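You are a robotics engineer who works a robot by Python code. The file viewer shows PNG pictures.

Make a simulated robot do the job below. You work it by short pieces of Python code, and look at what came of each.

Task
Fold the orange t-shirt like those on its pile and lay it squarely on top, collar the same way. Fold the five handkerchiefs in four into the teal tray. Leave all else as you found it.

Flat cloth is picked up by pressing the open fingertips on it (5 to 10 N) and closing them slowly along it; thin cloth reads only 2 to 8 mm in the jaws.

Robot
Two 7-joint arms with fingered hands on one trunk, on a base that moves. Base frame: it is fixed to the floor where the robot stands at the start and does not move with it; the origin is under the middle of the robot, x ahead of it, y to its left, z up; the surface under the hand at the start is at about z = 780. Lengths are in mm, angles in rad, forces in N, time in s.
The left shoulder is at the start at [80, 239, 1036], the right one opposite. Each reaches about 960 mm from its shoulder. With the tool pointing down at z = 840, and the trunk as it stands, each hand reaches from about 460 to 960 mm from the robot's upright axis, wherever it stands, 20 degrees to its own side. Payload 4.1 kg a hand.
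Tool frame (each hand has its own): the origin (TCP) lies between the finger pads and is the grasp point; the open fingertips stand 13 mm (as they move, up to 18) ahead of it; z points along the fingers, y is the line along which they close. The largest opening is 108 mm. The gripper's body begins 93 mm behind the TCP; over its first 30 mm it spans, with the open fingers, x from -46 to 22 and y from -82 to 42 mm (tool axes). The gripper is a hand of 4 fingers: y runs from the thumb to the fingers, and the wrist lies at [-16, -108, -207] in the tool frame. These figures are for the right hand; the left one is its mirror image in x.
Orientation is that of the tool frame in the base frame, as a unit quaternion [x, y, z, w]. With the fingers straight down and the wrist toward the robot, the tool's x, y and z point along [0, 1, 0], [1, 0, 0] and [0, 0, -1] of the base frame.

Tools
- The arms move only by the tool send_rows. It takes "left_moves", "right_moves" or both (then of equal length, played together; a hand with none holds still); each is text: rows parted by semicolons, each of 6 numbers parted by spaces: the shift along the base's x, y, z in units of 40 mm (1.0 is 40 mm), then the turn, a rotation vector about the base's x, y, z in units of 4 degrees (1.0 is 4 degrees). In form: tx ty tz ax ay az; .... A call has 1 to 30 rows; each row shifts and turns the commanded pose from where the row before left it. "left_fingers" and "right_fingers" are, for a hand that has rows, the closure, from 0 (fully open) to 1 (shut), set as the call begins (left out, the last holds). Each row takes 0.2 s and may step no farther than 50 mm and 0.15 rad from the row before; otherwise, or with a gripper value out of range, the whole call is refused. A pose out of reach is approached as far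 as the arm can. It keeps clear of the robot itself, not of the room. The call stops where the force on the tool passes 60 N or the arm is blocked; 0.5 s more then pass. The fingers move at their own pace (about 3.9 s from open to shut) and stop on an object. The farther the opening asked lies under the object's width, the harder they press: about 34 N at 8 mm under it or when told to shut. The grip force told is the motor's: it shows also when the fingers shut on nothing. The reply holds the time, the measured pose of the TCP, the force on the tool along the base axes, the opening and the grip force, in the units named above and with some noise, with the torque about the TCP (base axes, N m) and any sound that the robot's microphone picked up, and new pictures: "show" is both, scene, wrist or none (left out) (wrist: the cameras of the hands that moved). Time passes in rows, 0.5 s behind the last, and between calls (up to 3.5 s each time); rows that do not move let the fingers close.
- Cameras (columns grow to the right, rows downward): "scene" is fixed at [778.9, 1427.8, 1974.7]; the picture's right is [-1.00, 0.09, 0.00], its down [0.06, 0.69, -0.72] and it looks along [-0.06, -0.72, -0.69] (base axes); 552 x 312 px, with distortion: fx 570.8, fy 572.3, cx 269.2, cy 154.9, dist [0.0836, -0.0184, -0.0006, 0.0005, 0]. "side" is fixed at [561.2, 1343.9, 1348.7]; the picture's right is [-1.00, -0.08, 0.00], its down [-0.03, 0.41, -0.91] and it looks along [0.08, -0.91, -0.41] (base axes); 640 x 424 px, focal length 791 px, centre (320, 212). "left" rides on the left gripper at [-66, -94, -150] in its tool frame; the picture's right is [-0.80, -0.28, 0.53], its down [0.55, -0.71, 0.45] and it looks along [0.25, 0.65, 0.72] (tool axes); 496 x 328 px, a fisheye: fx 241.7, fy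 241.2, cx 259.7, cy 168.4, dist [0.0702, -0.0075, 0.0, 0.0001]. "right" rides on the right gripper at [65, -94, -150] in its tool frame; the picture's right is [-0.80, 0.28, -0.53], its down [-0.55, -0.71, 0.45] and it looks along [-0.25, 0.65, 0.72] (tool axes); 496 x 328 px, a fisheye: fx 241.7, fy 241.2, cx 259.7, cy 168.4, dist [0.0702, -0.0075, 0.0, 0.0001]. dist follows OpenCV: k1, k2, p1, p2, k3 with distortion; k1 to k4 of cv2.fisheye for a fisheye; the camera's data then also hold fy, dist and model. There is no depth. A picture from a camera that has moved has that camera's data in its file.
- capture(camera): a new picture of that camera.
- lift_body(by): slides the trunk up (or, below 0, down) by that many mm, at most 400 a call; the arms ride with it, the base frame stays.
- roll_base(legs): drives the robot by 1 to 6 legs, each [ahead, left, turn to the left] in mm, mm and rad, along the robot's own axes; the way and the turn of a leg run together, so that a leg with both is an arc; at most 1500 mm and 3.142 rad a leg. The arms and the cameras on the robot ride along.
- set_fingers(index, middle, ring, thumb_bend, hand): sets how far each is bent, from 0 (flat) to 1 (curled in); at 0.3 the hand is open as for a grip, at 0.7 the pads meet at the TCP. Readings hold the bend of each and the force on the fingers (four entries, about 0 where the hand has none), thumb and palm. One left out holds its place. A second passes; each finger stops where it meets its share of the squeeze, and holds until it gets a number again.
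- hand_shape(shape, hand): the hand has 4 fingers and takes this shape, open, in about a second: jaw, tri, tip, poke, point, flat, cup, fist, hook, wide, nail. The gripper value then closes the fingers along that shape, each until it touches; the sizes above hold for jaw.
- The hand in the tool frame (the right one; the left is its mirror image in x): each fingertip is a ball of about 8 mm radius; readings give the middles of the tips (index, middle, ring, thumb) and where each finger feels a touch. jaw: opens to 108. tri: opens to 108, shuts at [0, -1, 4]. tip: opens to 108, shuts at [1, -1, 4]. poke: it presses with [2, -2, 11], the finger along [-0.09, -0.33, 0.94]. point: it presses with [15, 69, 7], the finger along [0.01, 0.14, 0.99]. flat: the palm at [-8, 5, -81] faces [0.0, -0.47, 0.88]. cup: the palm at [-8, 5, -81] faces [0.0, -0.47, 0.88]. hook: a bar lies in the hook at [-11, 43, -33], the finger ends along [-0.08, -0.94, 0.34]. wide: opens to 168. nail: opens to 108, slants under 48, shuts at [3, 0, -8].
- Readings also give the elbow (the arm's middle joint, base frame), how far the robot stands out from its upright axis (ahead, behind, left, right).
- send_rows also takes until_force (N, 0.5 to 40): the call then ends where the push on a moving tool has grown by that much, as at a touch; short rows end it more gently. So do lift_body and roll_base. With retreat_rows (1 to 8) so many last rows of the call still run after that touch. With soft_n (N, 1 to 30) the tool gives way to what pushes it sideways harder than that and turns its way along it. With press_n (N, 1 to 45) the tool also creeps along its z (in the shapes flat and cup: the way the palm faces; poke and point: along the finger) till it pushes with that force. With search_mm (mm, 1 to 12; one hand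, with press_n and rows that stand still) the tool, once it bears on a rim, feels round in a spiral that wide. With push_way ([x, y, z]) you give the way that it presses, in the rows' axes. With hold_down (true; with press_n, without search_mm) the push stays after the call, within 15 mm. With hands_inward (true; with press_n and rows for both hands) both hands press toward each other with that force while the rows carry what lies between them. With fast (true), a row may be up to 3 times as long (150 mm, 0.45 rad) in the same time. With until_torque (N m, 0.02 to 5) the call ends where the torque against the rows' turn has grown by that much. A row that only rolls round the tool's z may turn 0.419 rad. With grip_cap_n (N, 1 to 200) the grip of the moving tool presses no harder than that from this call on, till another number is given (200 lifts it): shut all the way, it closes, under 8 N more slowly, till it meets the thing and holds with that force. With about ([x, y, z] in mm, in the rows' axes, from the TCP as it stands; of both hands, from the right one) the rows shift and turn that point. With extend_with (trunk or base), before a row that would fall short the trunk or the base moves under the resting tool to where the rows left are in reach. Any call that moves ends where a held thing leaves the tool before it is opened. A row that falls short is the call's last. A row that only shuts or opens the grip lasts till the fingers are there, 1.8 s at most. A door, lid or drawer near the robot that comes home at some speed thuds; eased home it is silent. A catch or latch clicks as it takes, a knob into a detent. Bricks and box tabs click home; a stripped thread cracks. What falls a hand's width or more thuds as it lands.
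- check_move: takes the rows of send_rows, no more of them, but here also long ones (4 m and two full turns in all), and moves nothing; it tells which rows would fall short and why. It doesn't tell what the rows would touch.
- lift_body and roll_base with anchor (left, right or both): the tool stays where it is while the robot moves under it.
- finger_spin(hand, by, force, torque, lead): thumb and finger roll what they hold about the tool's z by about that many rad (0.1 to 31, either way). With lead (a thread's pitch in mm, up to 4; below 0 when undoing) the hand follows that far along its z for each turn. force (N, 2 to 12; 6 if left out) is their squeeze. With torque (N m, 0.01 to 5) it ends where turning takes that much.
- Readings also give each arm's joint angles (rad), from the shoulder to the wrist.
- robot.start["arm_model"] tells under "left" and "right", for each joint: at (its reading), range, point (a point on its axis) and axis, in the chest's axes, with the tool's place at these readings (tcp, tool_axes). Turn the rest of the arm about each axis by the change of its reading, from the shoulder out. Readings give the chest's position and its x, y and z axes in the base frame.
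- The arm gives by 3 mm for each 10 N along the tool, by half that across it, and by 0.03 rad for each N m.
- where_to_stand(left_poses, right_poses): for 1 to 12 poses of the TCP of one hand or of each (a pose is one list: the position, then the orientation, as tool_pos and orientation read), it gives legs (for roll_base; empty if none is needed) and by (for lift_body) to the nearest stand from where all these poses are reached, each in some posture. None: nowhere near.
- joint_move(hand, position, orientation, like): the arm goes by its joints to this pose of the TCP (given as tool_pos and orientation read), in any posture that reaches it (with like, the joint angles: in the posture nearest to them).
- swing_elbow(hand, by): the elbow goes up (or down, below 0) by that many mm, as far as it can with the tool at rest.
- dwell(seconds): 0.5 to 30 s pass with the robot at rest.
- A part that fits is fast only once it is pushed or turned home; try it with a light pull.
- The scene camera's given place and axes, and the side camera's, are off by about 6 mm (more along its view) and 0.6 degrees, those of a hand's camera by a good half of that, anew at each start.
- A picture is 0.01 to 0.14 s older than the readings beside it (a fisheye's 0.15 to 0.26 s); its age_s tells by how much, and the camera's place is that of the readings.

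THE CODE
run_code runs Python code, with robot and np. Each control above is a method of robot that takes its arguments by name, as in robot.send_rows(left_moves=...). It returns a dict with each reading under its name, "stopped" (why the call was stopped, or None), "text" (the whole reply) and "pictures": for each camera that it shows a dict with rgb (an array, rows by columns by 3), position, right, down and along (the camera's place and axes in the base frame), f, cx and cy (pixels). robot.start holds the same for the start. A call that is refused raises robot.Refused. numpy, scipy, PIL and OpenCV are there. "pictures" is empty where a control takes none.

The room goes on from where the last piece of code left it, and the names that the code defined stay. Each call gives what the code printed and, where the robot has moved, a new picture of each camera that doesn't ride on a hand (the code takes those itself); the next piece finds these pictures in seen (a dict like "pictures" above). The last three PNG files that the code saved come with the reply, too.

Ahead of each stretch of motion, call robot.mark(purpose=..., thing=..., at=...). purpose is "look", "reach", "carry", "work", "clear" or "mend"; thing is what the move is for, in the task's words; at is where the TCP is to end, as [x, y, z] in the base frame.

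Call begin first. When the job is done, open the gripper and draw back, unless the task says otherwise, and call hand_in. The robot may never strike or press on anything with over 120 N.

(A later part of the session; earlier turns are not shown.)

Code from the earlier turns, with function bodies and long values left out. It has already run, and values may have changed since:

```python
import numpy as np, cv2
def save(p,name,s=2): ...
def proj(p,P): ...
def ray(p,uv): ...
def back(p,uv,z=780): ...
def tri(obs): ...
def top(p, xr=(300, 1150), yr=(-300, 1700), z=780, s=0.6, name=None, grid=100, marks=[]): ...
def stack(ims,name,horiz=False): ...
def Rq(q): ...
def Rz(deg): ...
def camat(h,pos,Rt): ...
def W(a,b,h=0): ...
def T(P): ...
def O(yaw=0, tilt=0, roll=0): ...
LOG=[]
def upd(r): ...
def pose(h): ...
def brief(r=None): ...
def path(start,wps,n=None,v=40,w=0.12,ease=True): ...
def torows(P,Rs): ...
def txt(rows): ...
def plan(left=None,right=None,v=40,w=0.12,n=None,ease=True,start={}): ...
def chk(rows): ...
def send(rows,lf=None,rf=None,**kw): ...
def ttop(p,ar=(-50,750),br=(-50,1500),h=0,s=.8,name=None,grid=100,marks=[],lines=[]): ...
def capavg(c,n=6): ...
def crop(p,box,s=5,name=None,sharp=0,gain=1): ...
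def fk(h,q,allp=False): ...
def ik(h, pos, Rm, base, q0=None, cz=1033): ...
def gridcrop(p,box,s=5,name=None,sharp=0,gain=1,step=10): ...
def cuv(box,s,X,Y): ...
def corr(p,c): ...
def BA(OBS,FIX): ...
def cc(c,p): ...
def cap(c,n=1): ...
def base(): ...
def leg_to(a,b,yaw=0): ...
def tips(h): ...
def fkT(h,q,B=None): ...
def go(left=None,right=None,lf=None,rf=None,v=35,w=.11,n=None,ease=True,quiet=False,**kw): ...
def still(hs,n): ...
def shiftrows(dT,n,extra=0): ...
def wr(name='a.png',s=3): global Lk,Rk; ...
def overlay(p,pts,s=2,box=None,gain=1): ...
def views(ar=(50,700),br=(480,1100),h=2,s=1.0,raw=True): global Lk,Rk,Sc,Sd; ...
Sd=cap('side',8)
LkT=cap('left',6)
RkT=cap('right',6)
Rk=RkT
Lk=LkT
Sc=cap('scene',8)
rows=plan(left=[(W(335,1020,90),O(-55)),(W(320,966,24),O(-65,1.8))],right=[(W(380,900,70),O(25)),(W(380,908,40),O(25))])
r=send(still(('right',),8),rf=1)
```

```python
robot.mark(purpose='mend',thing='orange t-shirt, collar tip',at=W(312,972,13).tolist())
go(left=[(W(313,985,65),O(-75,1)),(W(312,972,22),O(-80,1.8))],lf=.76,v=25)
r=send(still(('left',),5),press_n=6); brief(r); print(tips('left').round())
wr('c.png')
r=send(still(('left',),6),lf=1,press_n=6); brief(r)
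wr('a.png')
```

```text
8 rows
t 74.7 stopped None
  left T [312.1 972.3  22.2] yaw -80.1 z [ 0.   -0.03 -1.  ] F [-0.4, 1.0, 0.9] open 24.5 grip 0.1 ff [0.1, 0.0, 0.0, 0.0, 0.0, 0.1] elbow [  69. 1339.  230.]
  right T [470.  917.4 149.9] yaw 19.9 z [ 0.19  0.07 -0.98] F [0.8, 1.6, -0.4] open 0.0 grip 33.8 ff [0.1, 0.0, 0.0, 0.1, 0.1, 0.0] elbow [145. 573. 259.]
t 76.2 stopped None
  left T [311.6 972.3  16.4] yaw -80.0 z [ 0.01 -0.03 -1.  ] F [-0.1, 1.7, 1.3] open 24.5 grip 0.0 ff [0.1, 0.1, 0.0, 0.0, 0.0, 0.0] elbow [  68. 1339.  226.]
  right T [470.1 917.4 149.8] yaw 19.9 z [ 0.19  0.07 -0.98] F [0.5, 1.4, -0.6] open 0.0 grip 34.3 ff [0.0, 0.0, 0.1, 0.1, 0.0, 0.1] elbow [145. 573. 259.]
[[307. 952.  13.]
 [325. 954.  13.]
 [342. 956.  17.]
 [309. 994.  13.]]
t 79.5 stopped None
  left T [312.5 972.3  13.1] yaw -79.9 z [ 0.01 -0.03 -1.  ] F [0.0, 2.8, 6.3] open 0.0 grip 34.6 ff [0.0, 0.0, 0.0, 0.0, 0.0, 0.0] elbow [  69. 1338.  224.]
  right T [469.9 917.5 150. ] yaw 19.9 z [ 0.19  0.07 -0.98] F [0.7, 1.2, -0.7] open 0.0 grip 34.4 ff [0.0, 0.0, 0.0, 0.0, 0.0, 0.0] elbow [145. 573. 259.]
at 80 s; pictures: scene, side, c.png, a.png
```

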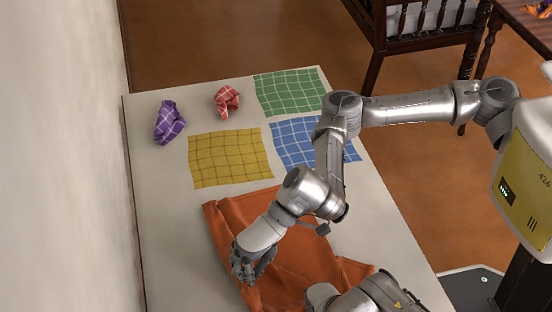

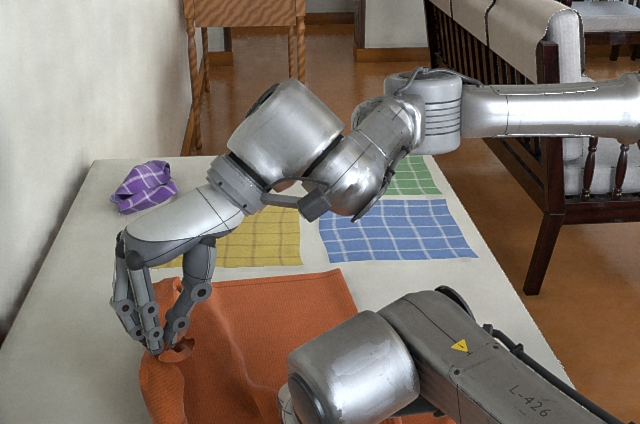

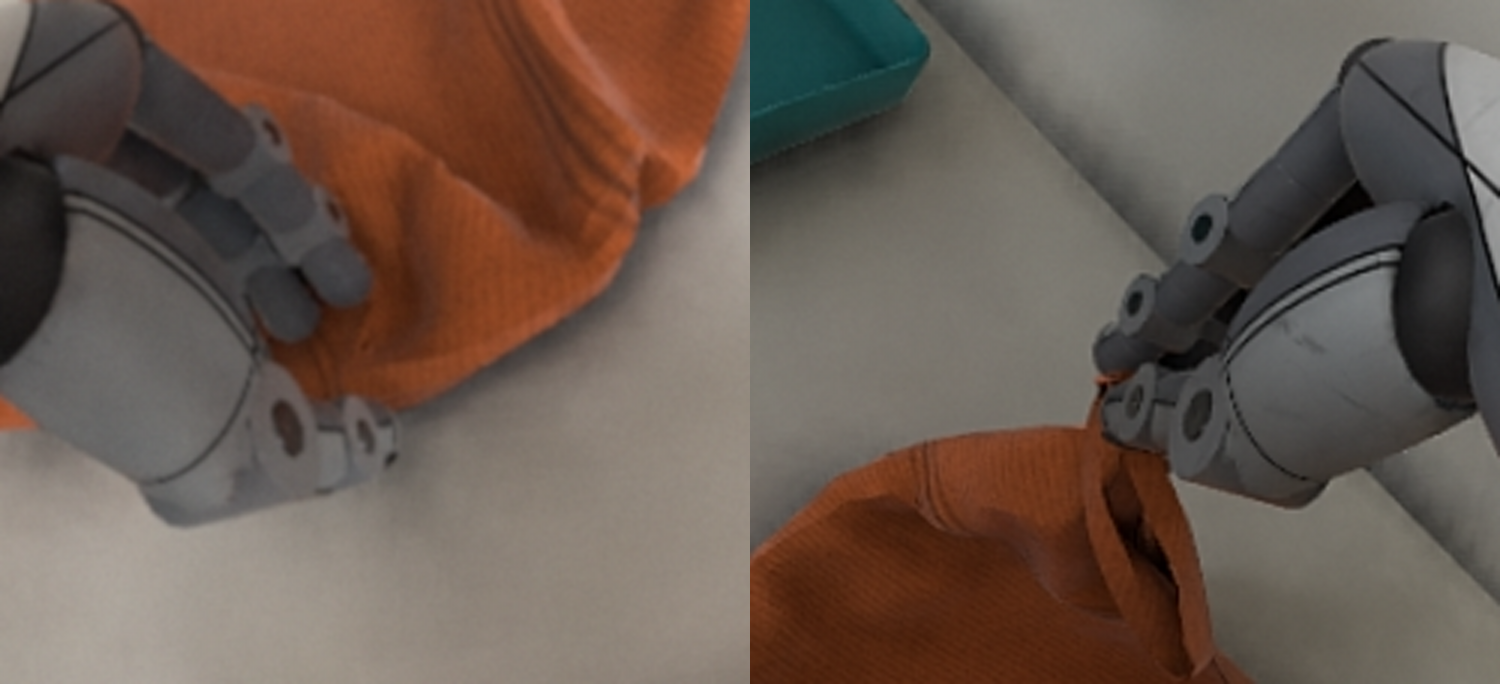

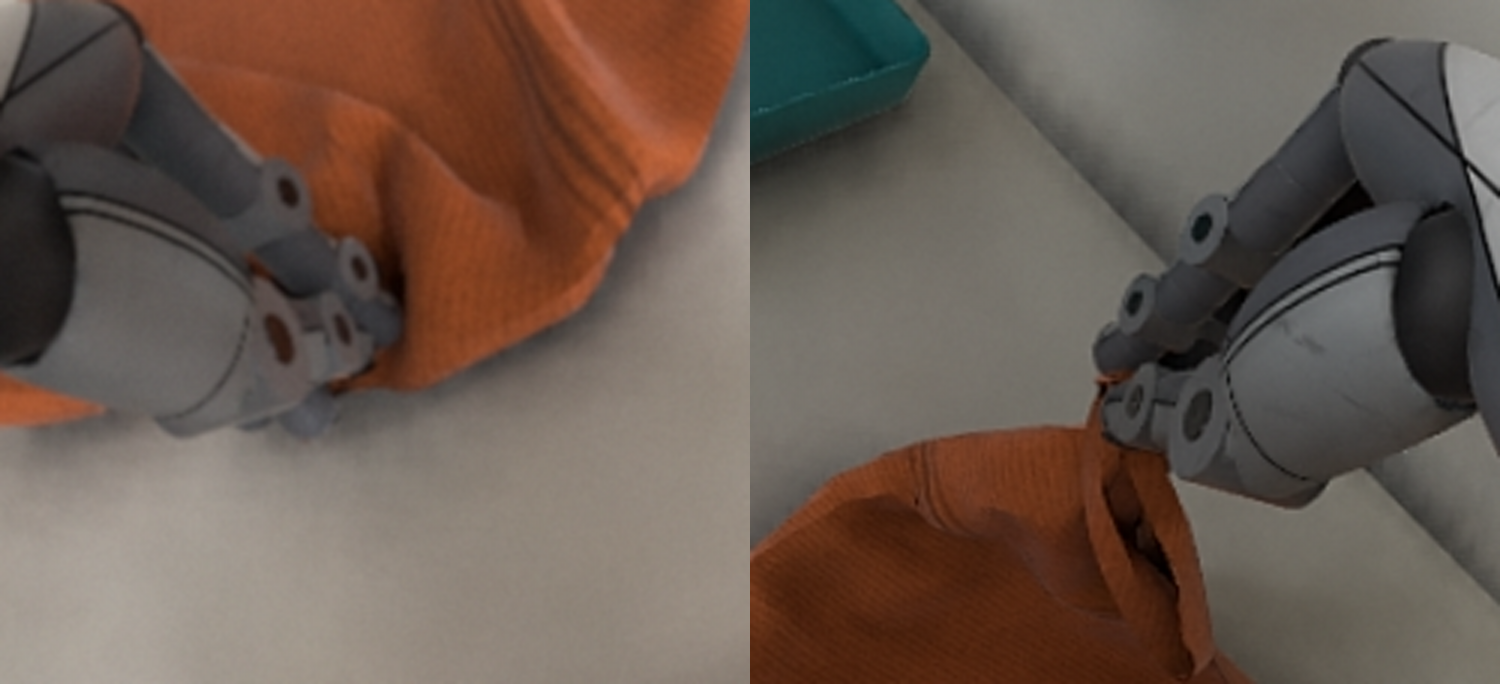

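```python
robot.mark(purpose='mend',thing='orange t-shirt, stretch the shoulder',at=W(312,1015,75).tolist())
go(left=[(W(312,985,55),O(-78,0)),(W(312,1015,78),O(-75,0))],right=[(W(535,922,170),O(15,20)),(W(600,925,175),O(10,28))],v=18)
views(ar=(150,650),br=(700,1150),s=1.3,h=5)
```

```text
9 rows
t 81.8 stopped None
  left T [ 311.9 1014.4   75.3] yaw -75.4 z [-0. -0. -1.] F [-0.6, -0.2, -1.1] open 0.0 grip 3.5 ff [0.0, 0.1, 0.1, 0.1, 0.1, 0.0] elbow [  51. 1364.  261.]
  right T [600.2 925.5 174.7] yaw 10.2 z [ 0.46  0.08 -0.88] F [0.1, -1.5, -2.1] open 0.0 grip 34.1 ff [0.0, 0.0, 0.1, 0.0, 0.1, 0.0] elbow [149. 660. 252.]
at 82 s; pictures: scene, side, a.png, b.png
```

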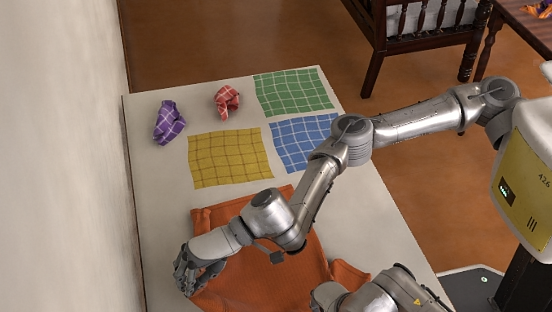

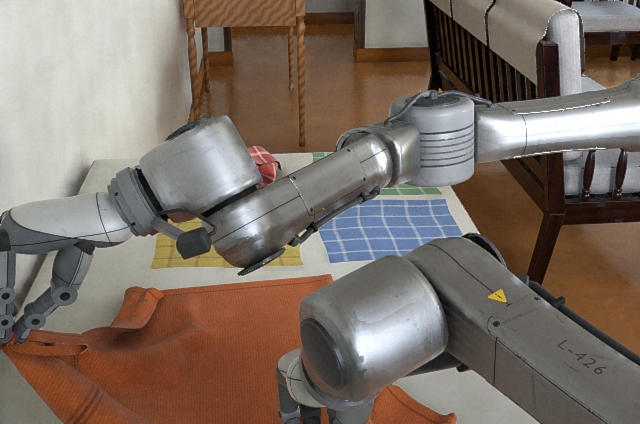

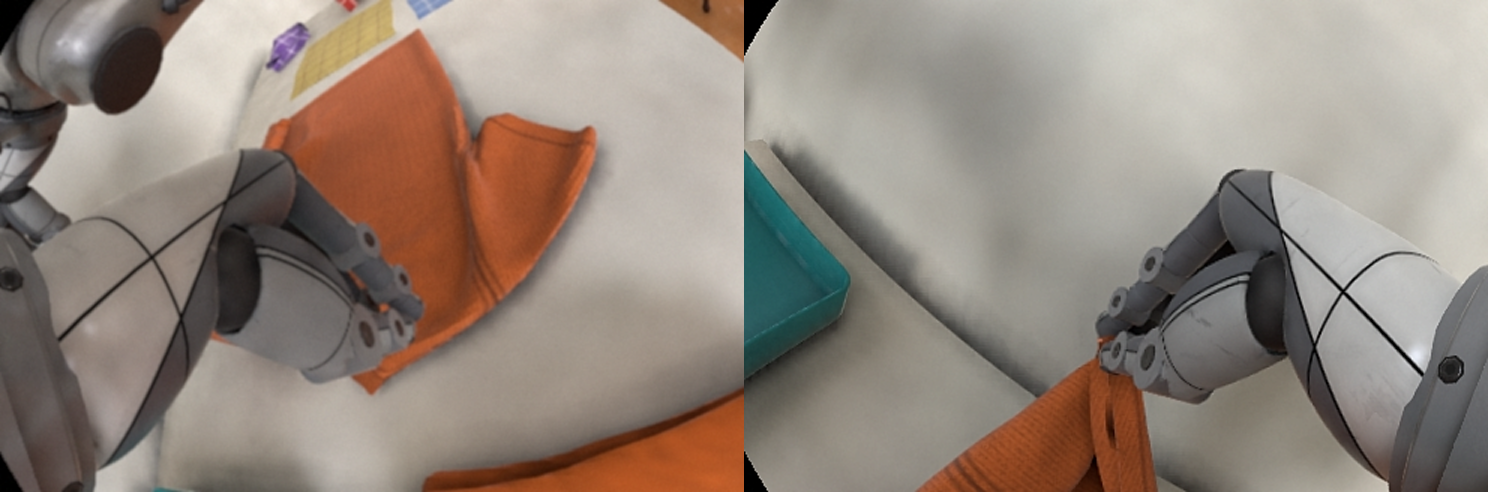

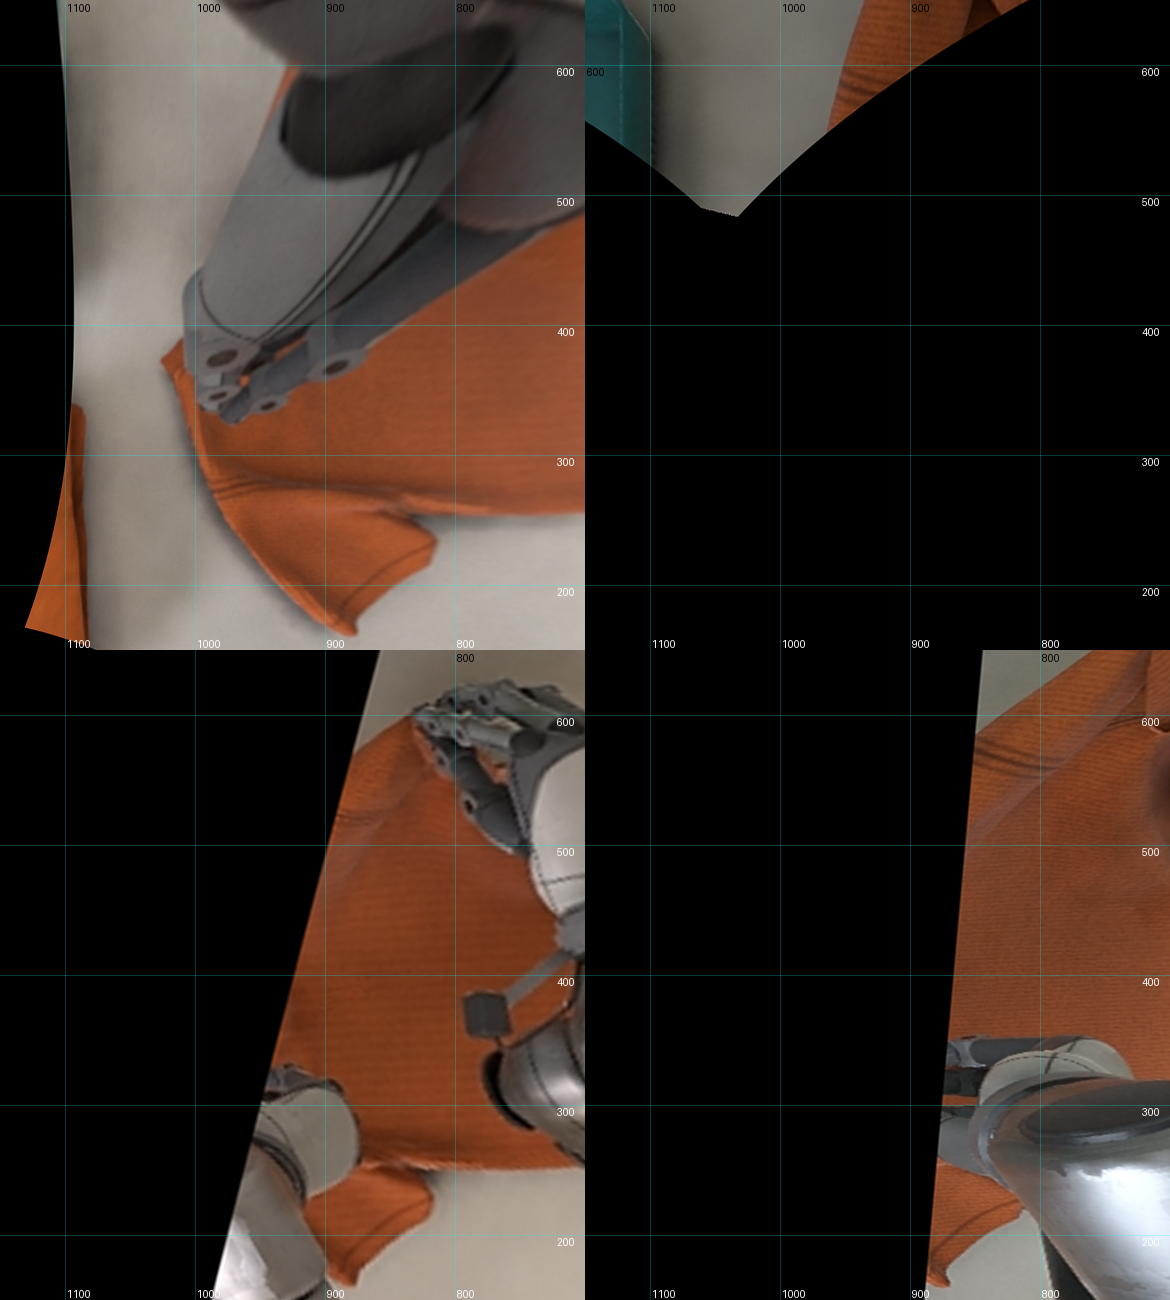

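```python
print(LOG[-1][:700])
robot.mark(purpose='look',thing='orange t-shirt, collar',at=W(290,1050,140).tolist())
go(left=[(W(290,1050,140),O(-20,0))],lf=.7,v=25)
views(ar=(100,650),br=(500,1150),s=1.0,h=3)
```

```text
t: 81.8
left_tool_pos: [595.4, 797.2, 857.3]
left_orientation: [0.978, 0.21, -0.001, 0.002]
left_wrist_force: [-0.6, -0.2, -1.1]
left_wrist_torque: [-0.22, -0.19, -0.04]
left_opening: 0.0
left_grasp_force: 3.5
left_shape: jaw
left_bend: [0.68, 0.73, 0.71, 0.73]
left_finger forces: [0.0, 0.1, 0.1, 0.1, 0.1, 0.0]
left_fingertips: [[-10.1, 6.2, 5.8], [10.6, -1.8, 2.2], [26.8, 3.9, 0.8], [-2.2, -2.2, 0.4]]
left_joint angles: [1.241, 1.058, -1.025, 1.874, 1.756, -1.051, -0.293]
left_elbow: [280.0, 1098.0, 1043.0]
right_tool_pos: [894.5, 757.6, 956.7]
right_orientation: [0.558, 0.794, 0.197, 0.14]
right_wrist_force: [0.1, -1.5, -2.1]
right_wrist_torque: [0.1, -0.17, 0.37]
right_opening: 0.0
right_
11 rows
t 84.7 stopped None
  left T [ 290.1 1049.8  140.5] yaw -19.9 z [-0.  0. -1.] F [0.7, 0.2, -1.8] open 32.0 grip 0.0 ff [0.0, 0.0, 0.1, 0.0, 0.1, 0.1] elbow [  18. 1395.  305.]
  right T [600.3 925.1 174.6] yaw 10.2 z [ 0.46  0.08 -0.88] F [1.1, -0.8, -2.2] open 0.0 grip 33.8 ff [0.0, 0.1, 0.0, 0.0, 0.0, 0.1] elbow [149. 660. 252.]
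at 85 s; pictures: scene, side, a.png, b.png
```

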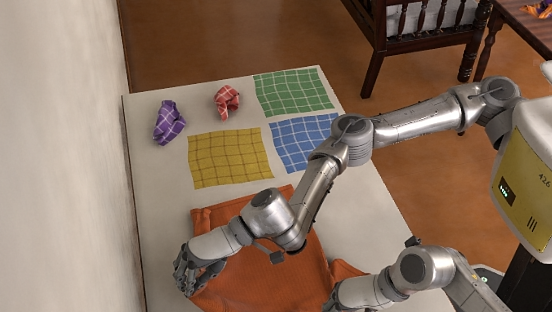

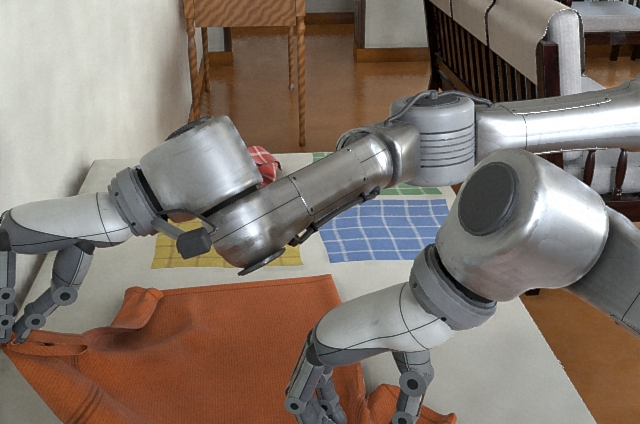

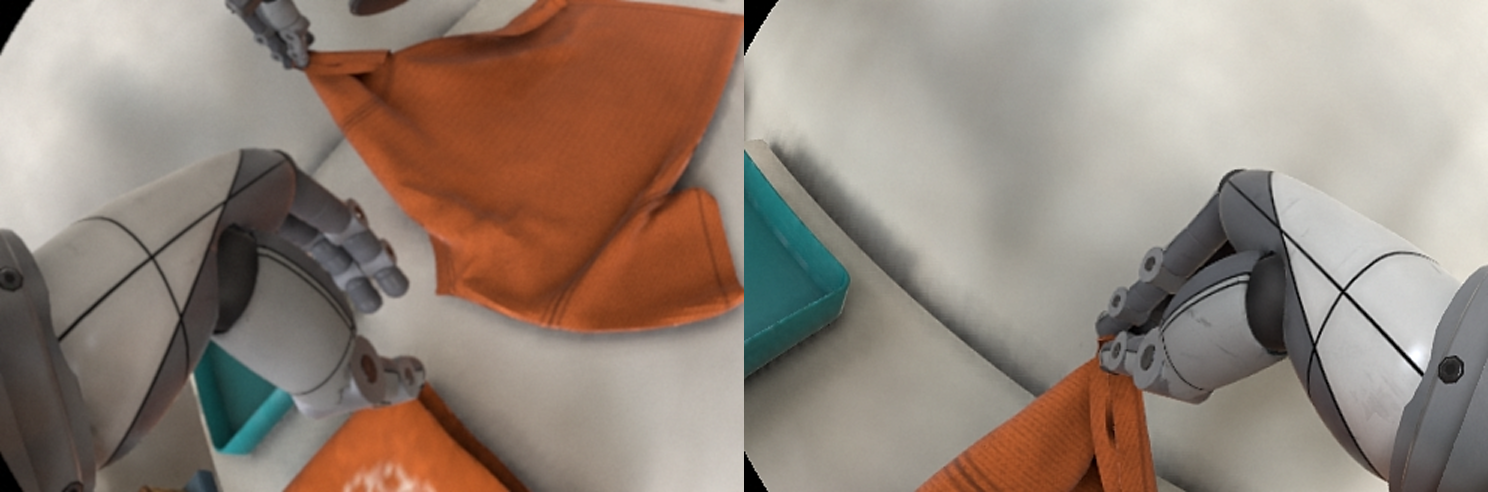

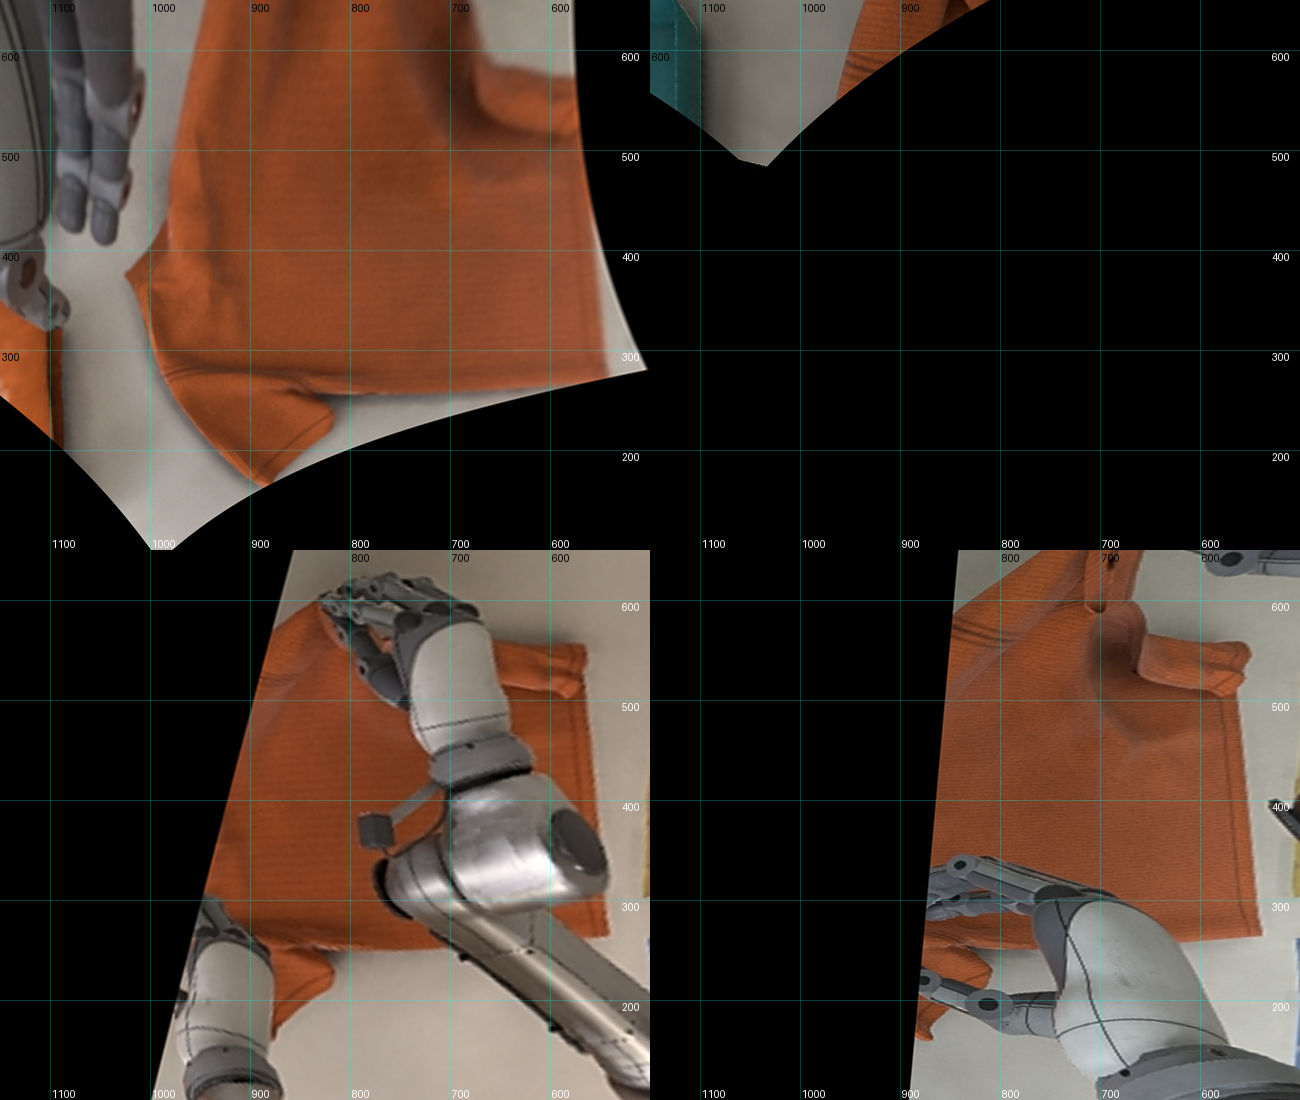

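```python
Lk=cap('left',12)
gridcrop(Lk,(190,20,400,230),5,'a.png',1.0,1.35)
```

```text
at 85 s; pictures: a.png
```

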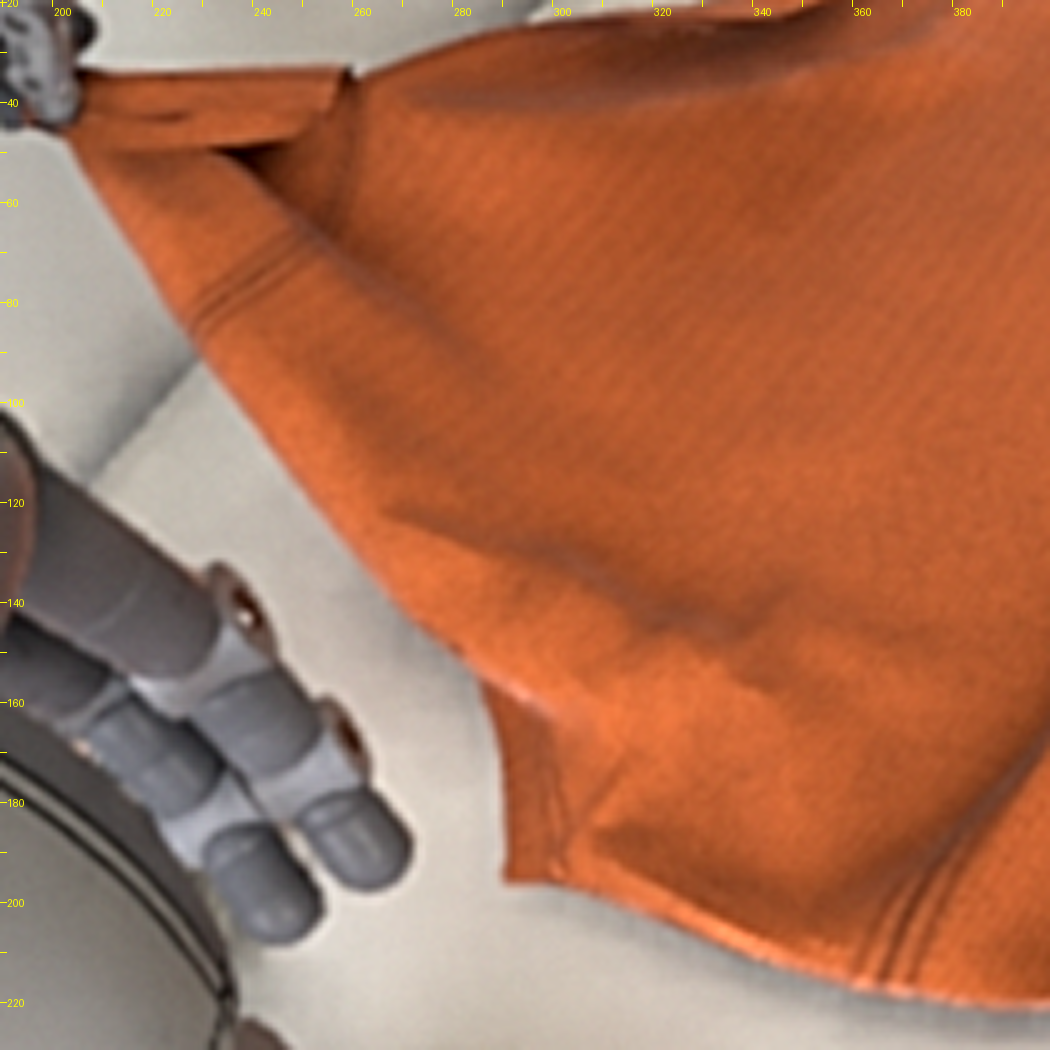

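```python
robot.mark(purpose='mend',thing='orange t-shirt, free the far collar tip',at=W(490,935,305).tolist())
go(right=[(W(550,930,245),O(12,22)),(W(490,935,305),O(15,15))],v=20)
views(ar=(100,650),br=(500,1150),s=1.0,h=3)
Lk=cap('left',8); gridcrop(Lk,(160,0,400,240),4.5,'c.png',1.0,1.35)
```

```text
10 rows
t 87.2 stopped None
  left T [ 290.  1050.1  140.1] yaw -19.8 z [-0.  0. -1.] F [1.3, -0.1, -1.9] open 32.0 grip 0.0 ff [0.0, 0.0, 0.1, 0.0, 0.1, 0.0] elbow [  18. 1395.  305.]
  right T [490.2 935.4 304.8] yaw 15.0 z [ 0.25  0.07 -0.97] F [0.7, -0.4, -1.5] open 0.0 grip 33.8 ff [0.0, 0.1, 0.0, 0.0, 0.1, 0.0] elbow [144. 627. 344.]
at 88 s; pictures: scene, side, a.png, b.png, c.png
```

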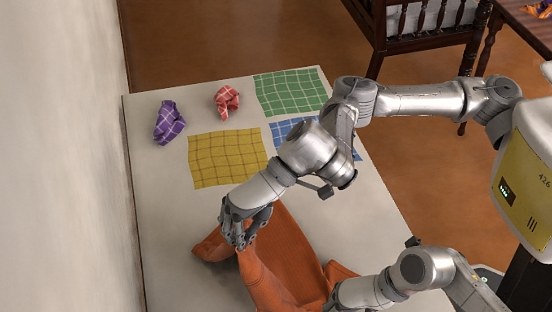

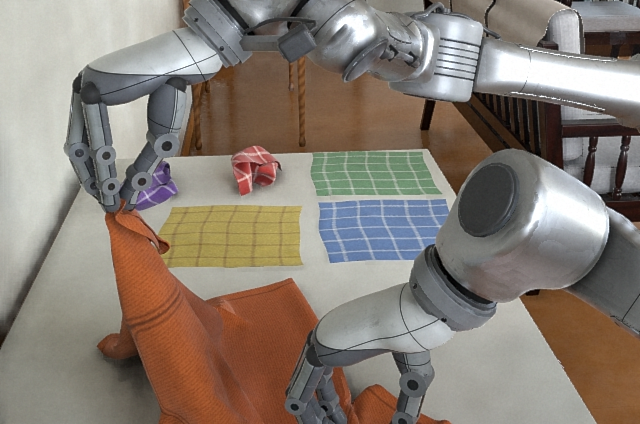

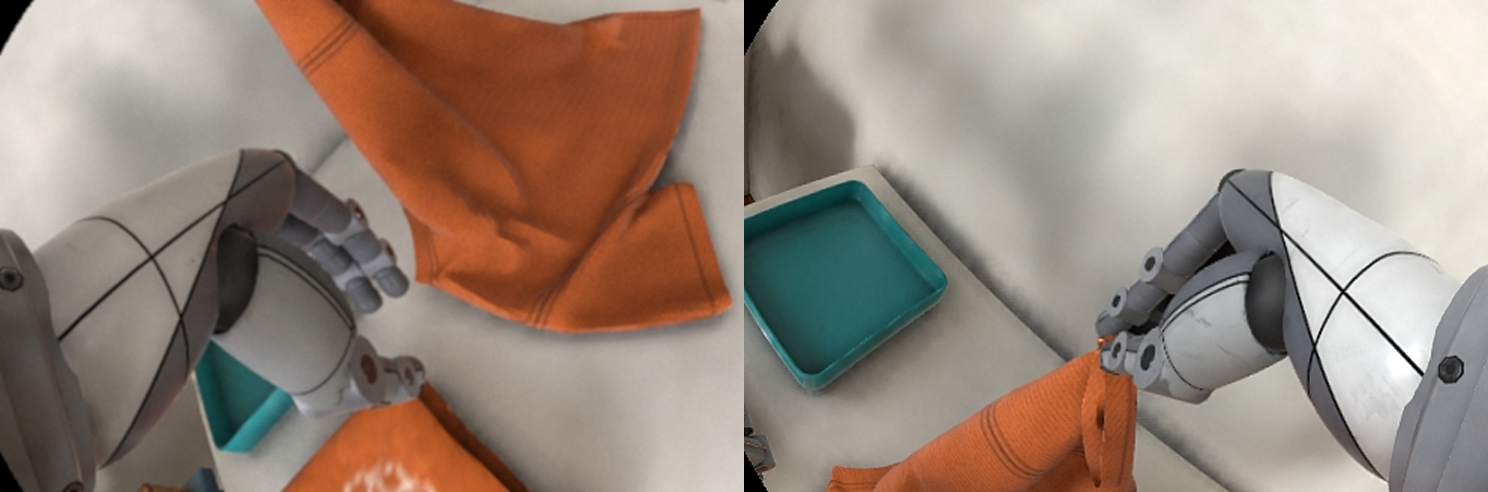

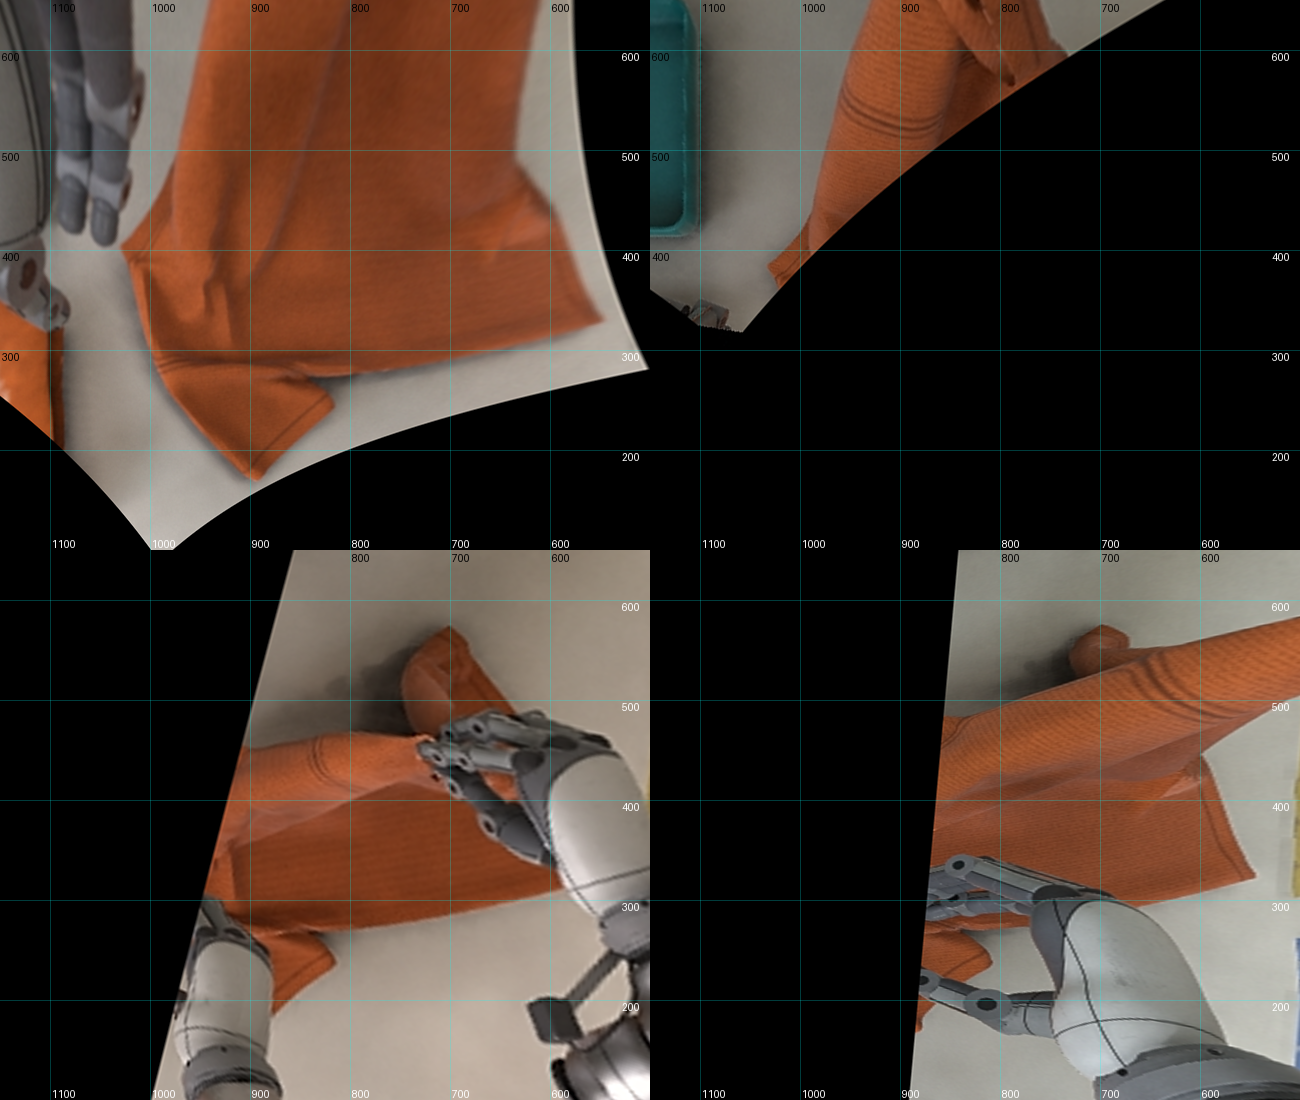

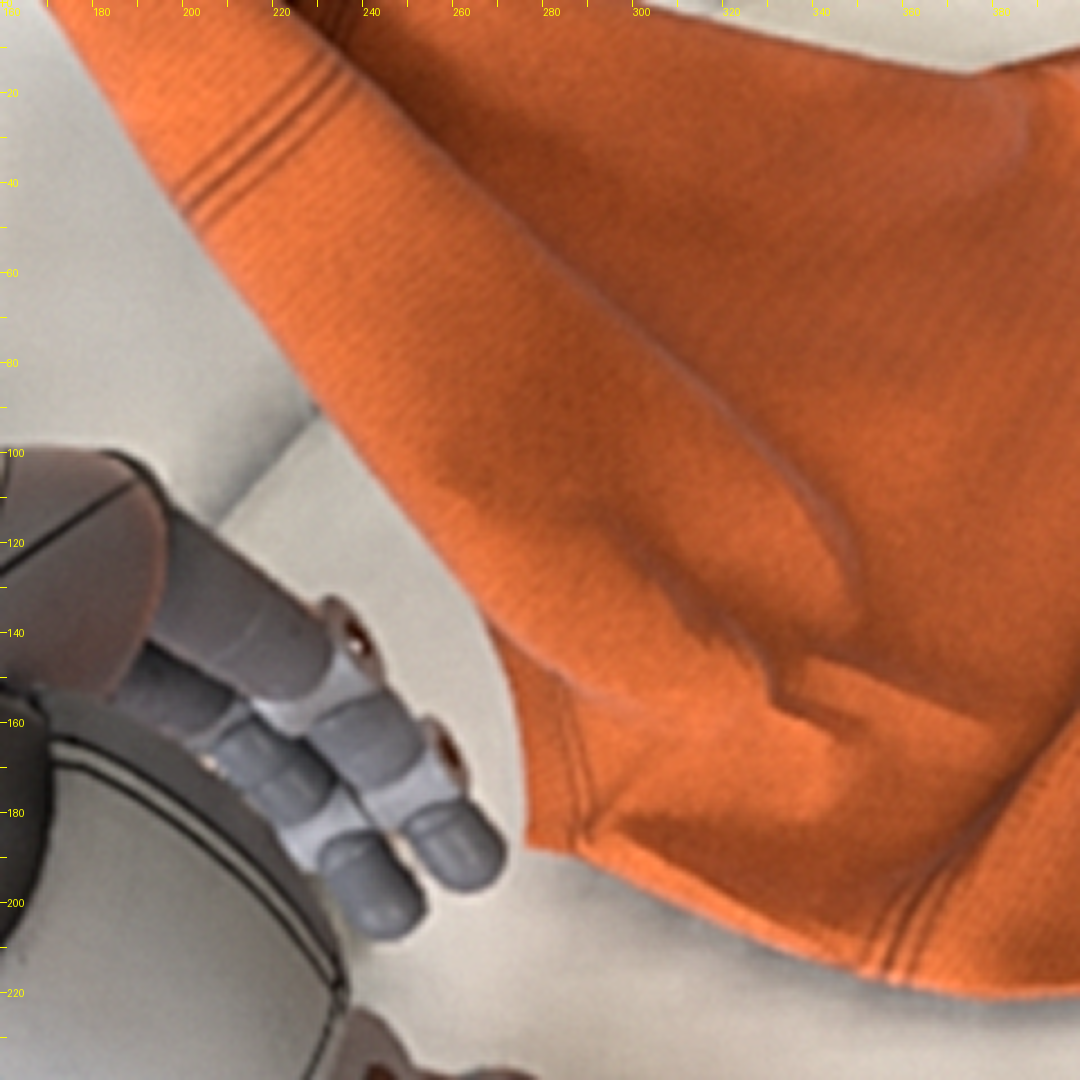

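```python
LkA=Lk
robot.mark(purpose='mend',thing='orange t-shirt, far collar tip',at=W(500,1050,95).tolist())
go(left=[(W(400,1075,125),O(-60,0)),(W(505,1060,100),O(-100,0))],lf=.6,v=28)
Lk=cap('left',8); gridcrop(Lk,(130,0,496,328),3,'a.png',.8,1.35,20)
Sd=cap('side',4); gridcrop(Sd,(60,250,360,424),4,'b.png',.3,1.2)
```

```text
Traceback (most recent call last):
  File "code39", line 4, in <module>
    go(left=[(W(400,1075,125),O(-60,0)),(W(505,1060,100),O(-100,0))],lf=.6,v=28)
    ~~^^^^^^^^^^^^^^^^^^^^^^^^^^^^^^^^^^^^^^^^^^^^^^^^^^^^^^^^^^^^^^^^^^^^^^^^^^
  File "code15", line 4, in go
    if not c.startswith('every row is in reach'): raise RuntimeError(c)
                                                  ^^^^^^^^^^^^^^^^^^^^^
RuntimeError: left hand would fall short: row 13, 14, 15 (row 13: the arm is stretched; short by 6.0 mm and 0.035 rad; no clear posture reaches the last pose from here; it does with the base 100.0 mm ahead and 0.0 to the left; it does with the tool turned by [0.0, -0.524, 0.0] rad about the base axes; with extend_with the robot looks for a place from which the rows are in reach)
left fingertips at the last pose, as now bent (base frame): [[770.0, 850.0, 877.0], [788.0, 850.0, 877.0], [805.0, 849.0, 881.0], [780.0, 899.0, 878.0]]
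at 88 s; pictures: scene, side
```

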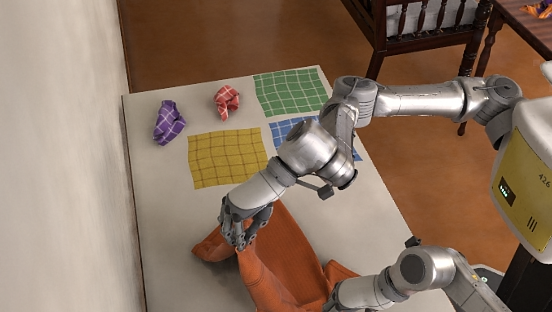

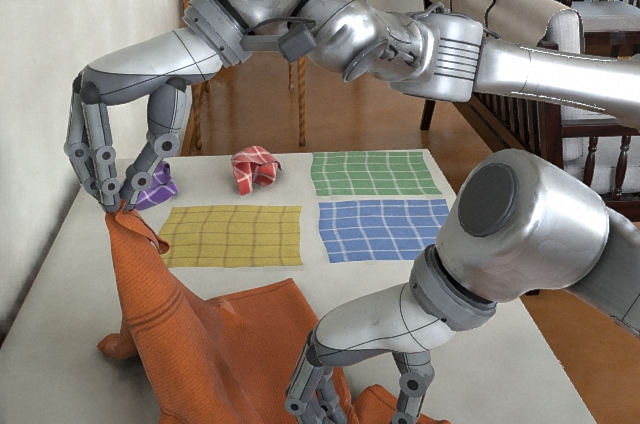

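```python
Sd=cap('side',8); gridcrop(Sd,(60,200,360,424),4,'b.png',.3,1.3)
Rk=cap('right',6); gridcrop(Rk,(30,200,290,328),5,'a.png',.3,1.5)
Sc=cap('scene',8); gridcrop(Sc,(180,190,380,312),6,'c.png',.4,1.3)
```

```text
at 88 s; pictures: b.png, a.png, c.png
```

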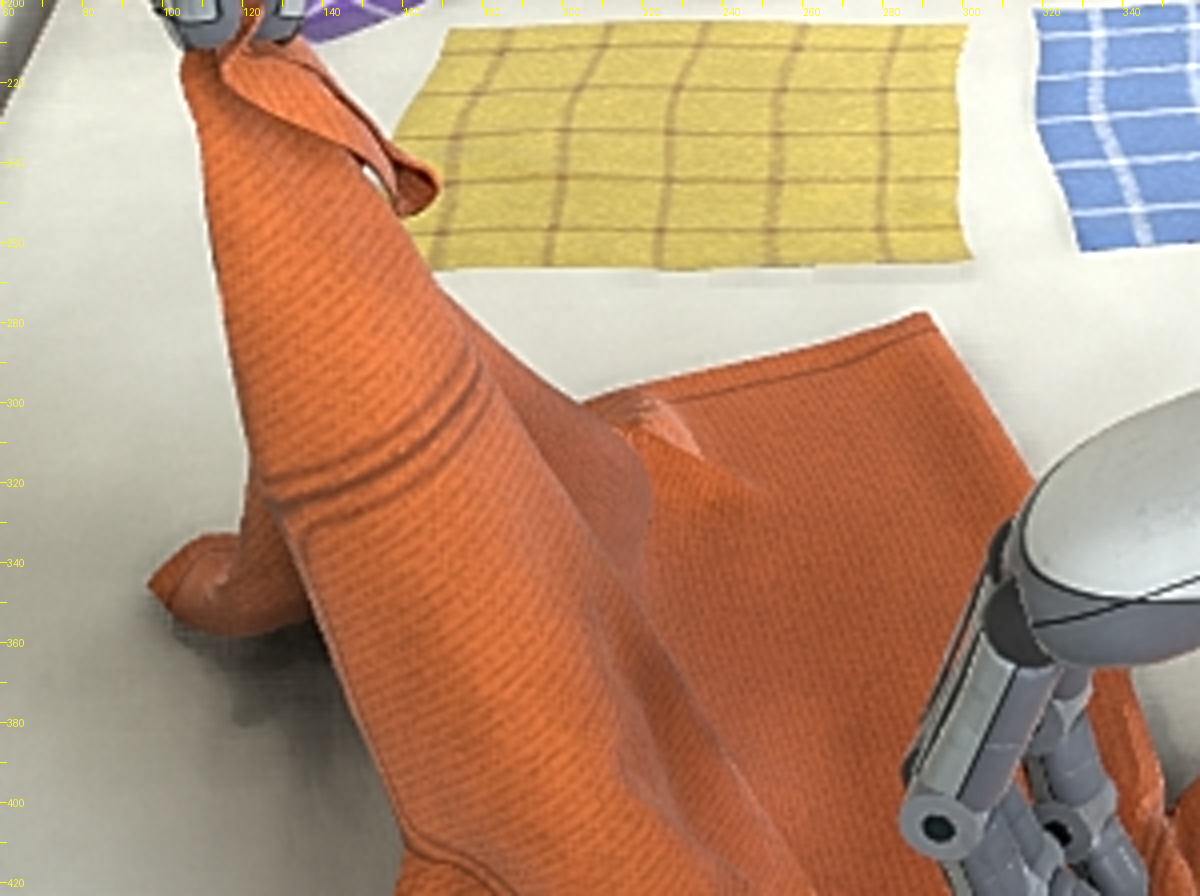

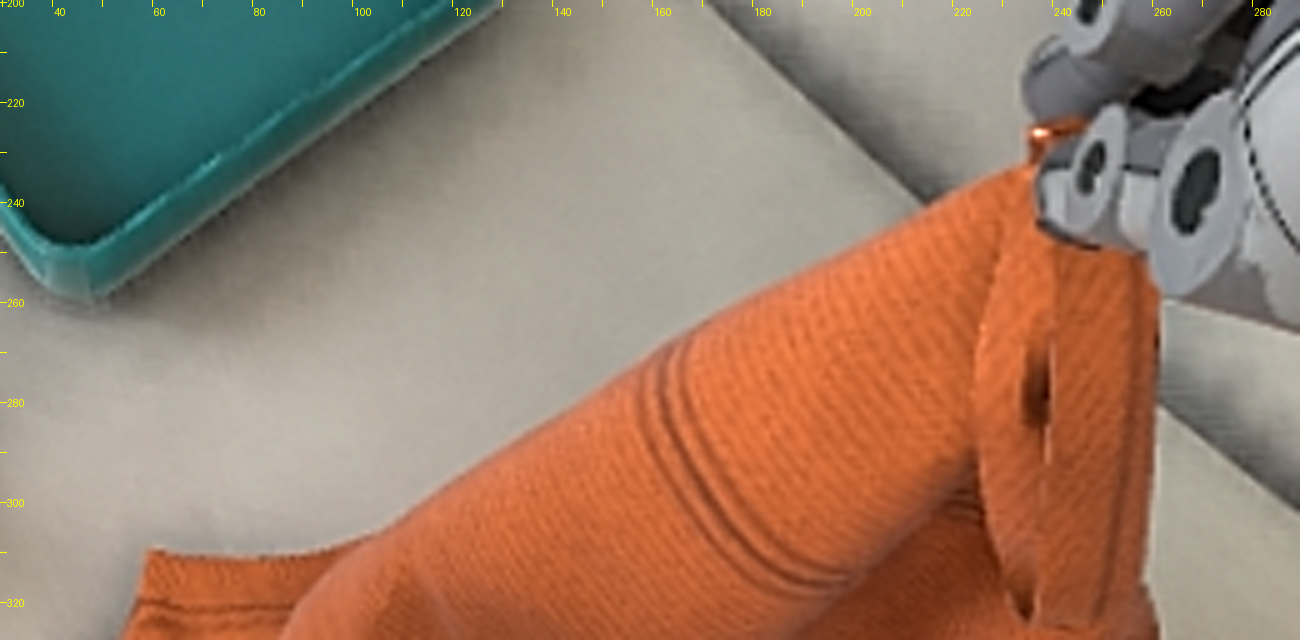

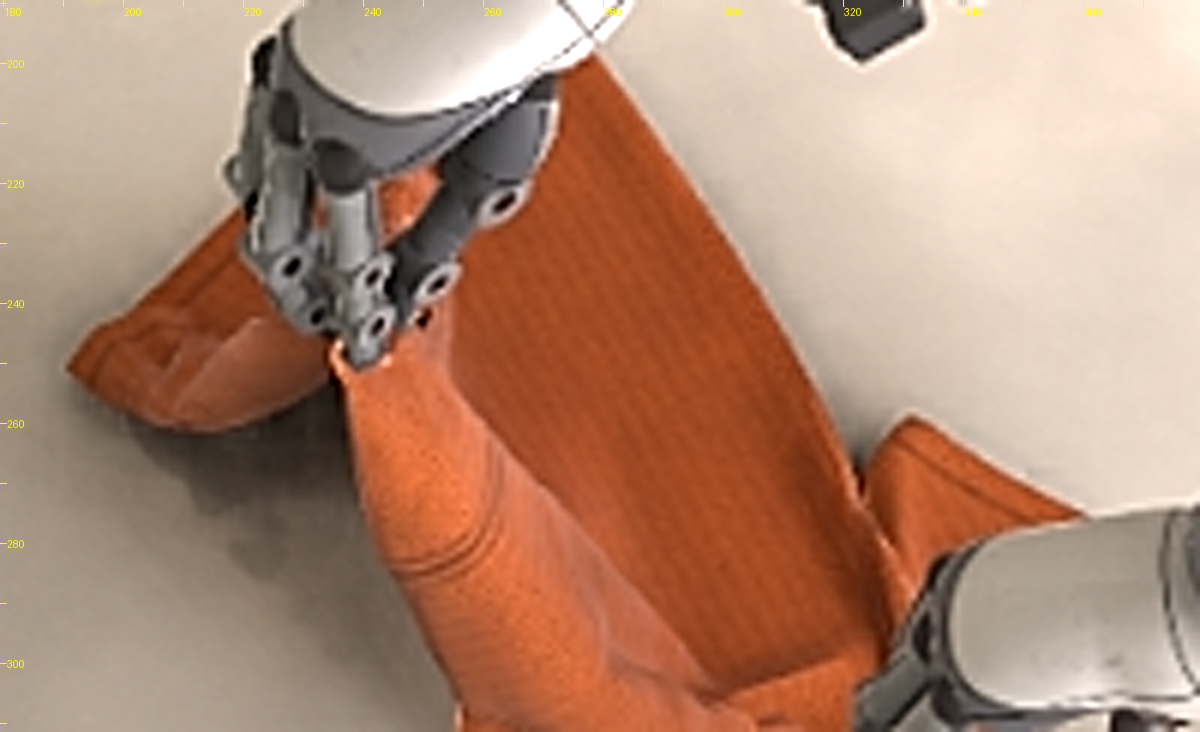

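```python
robot.mark(purpose='mend',thing='orange t-shirt, lay the far sleeve out',at=W(625,865,35).tolist())
go(right=[(W(560,915,240),O(14,22)),(W(610,870,150),O(12,26)),(W(628,858,38),O(10,24))],v=22)
r=send({'right':shiftrows((0,0,8),4)},rf=.7); brief(r)
views(ar=(100,700),br=(500,1150),s=1.0,h=3)
```

```text
17 rows
t 92.5 stopped None
  left T [ 290.  1049.9  140.2] yaw -19.8 z [-0.  0. -1.] F [1.0, 0.2, -1.5] open 32.0 grip 0.0 ff [0.0, 0.0, 0.0, 0.0, 0.0, 0.0] elbow [  17. 1395.  305.]
  right T [627.3 857.9  38.9] yaw 9.9 z [ 0.4   0.08 -0.91] F [1.8, -0.7, -1.6] open 0.0 grip 33.9 ff [0.0, 0.0, 0.0, 0.1, 0.0, 0.1] elbow [140. 656. 184.]
t 93.7 stopped None
  left T [ 290.  1050.   140.1] yaw -19.8 z [-0.  0. -1.] F [0.9, 0.3, -1.5] open 32.0 grip 0.1 ff [0.0, 0.1, 0.1, 0.1, 0.1, 0.0] elbow [  17. 1395.  305.]
  right T [627.2 858.5  46.5] yaw 9.7 z [ 0.4   0.08 -0.91] F [1.1, 0.1, -0.4] open 34.5 grip 0.0 ff [0.0, 0.0, 0.1, 0.0, 0.0, 0.1] elbow [141. 655. 188.]
at 94 s; pictures: scene, side, a.png, b.png
```

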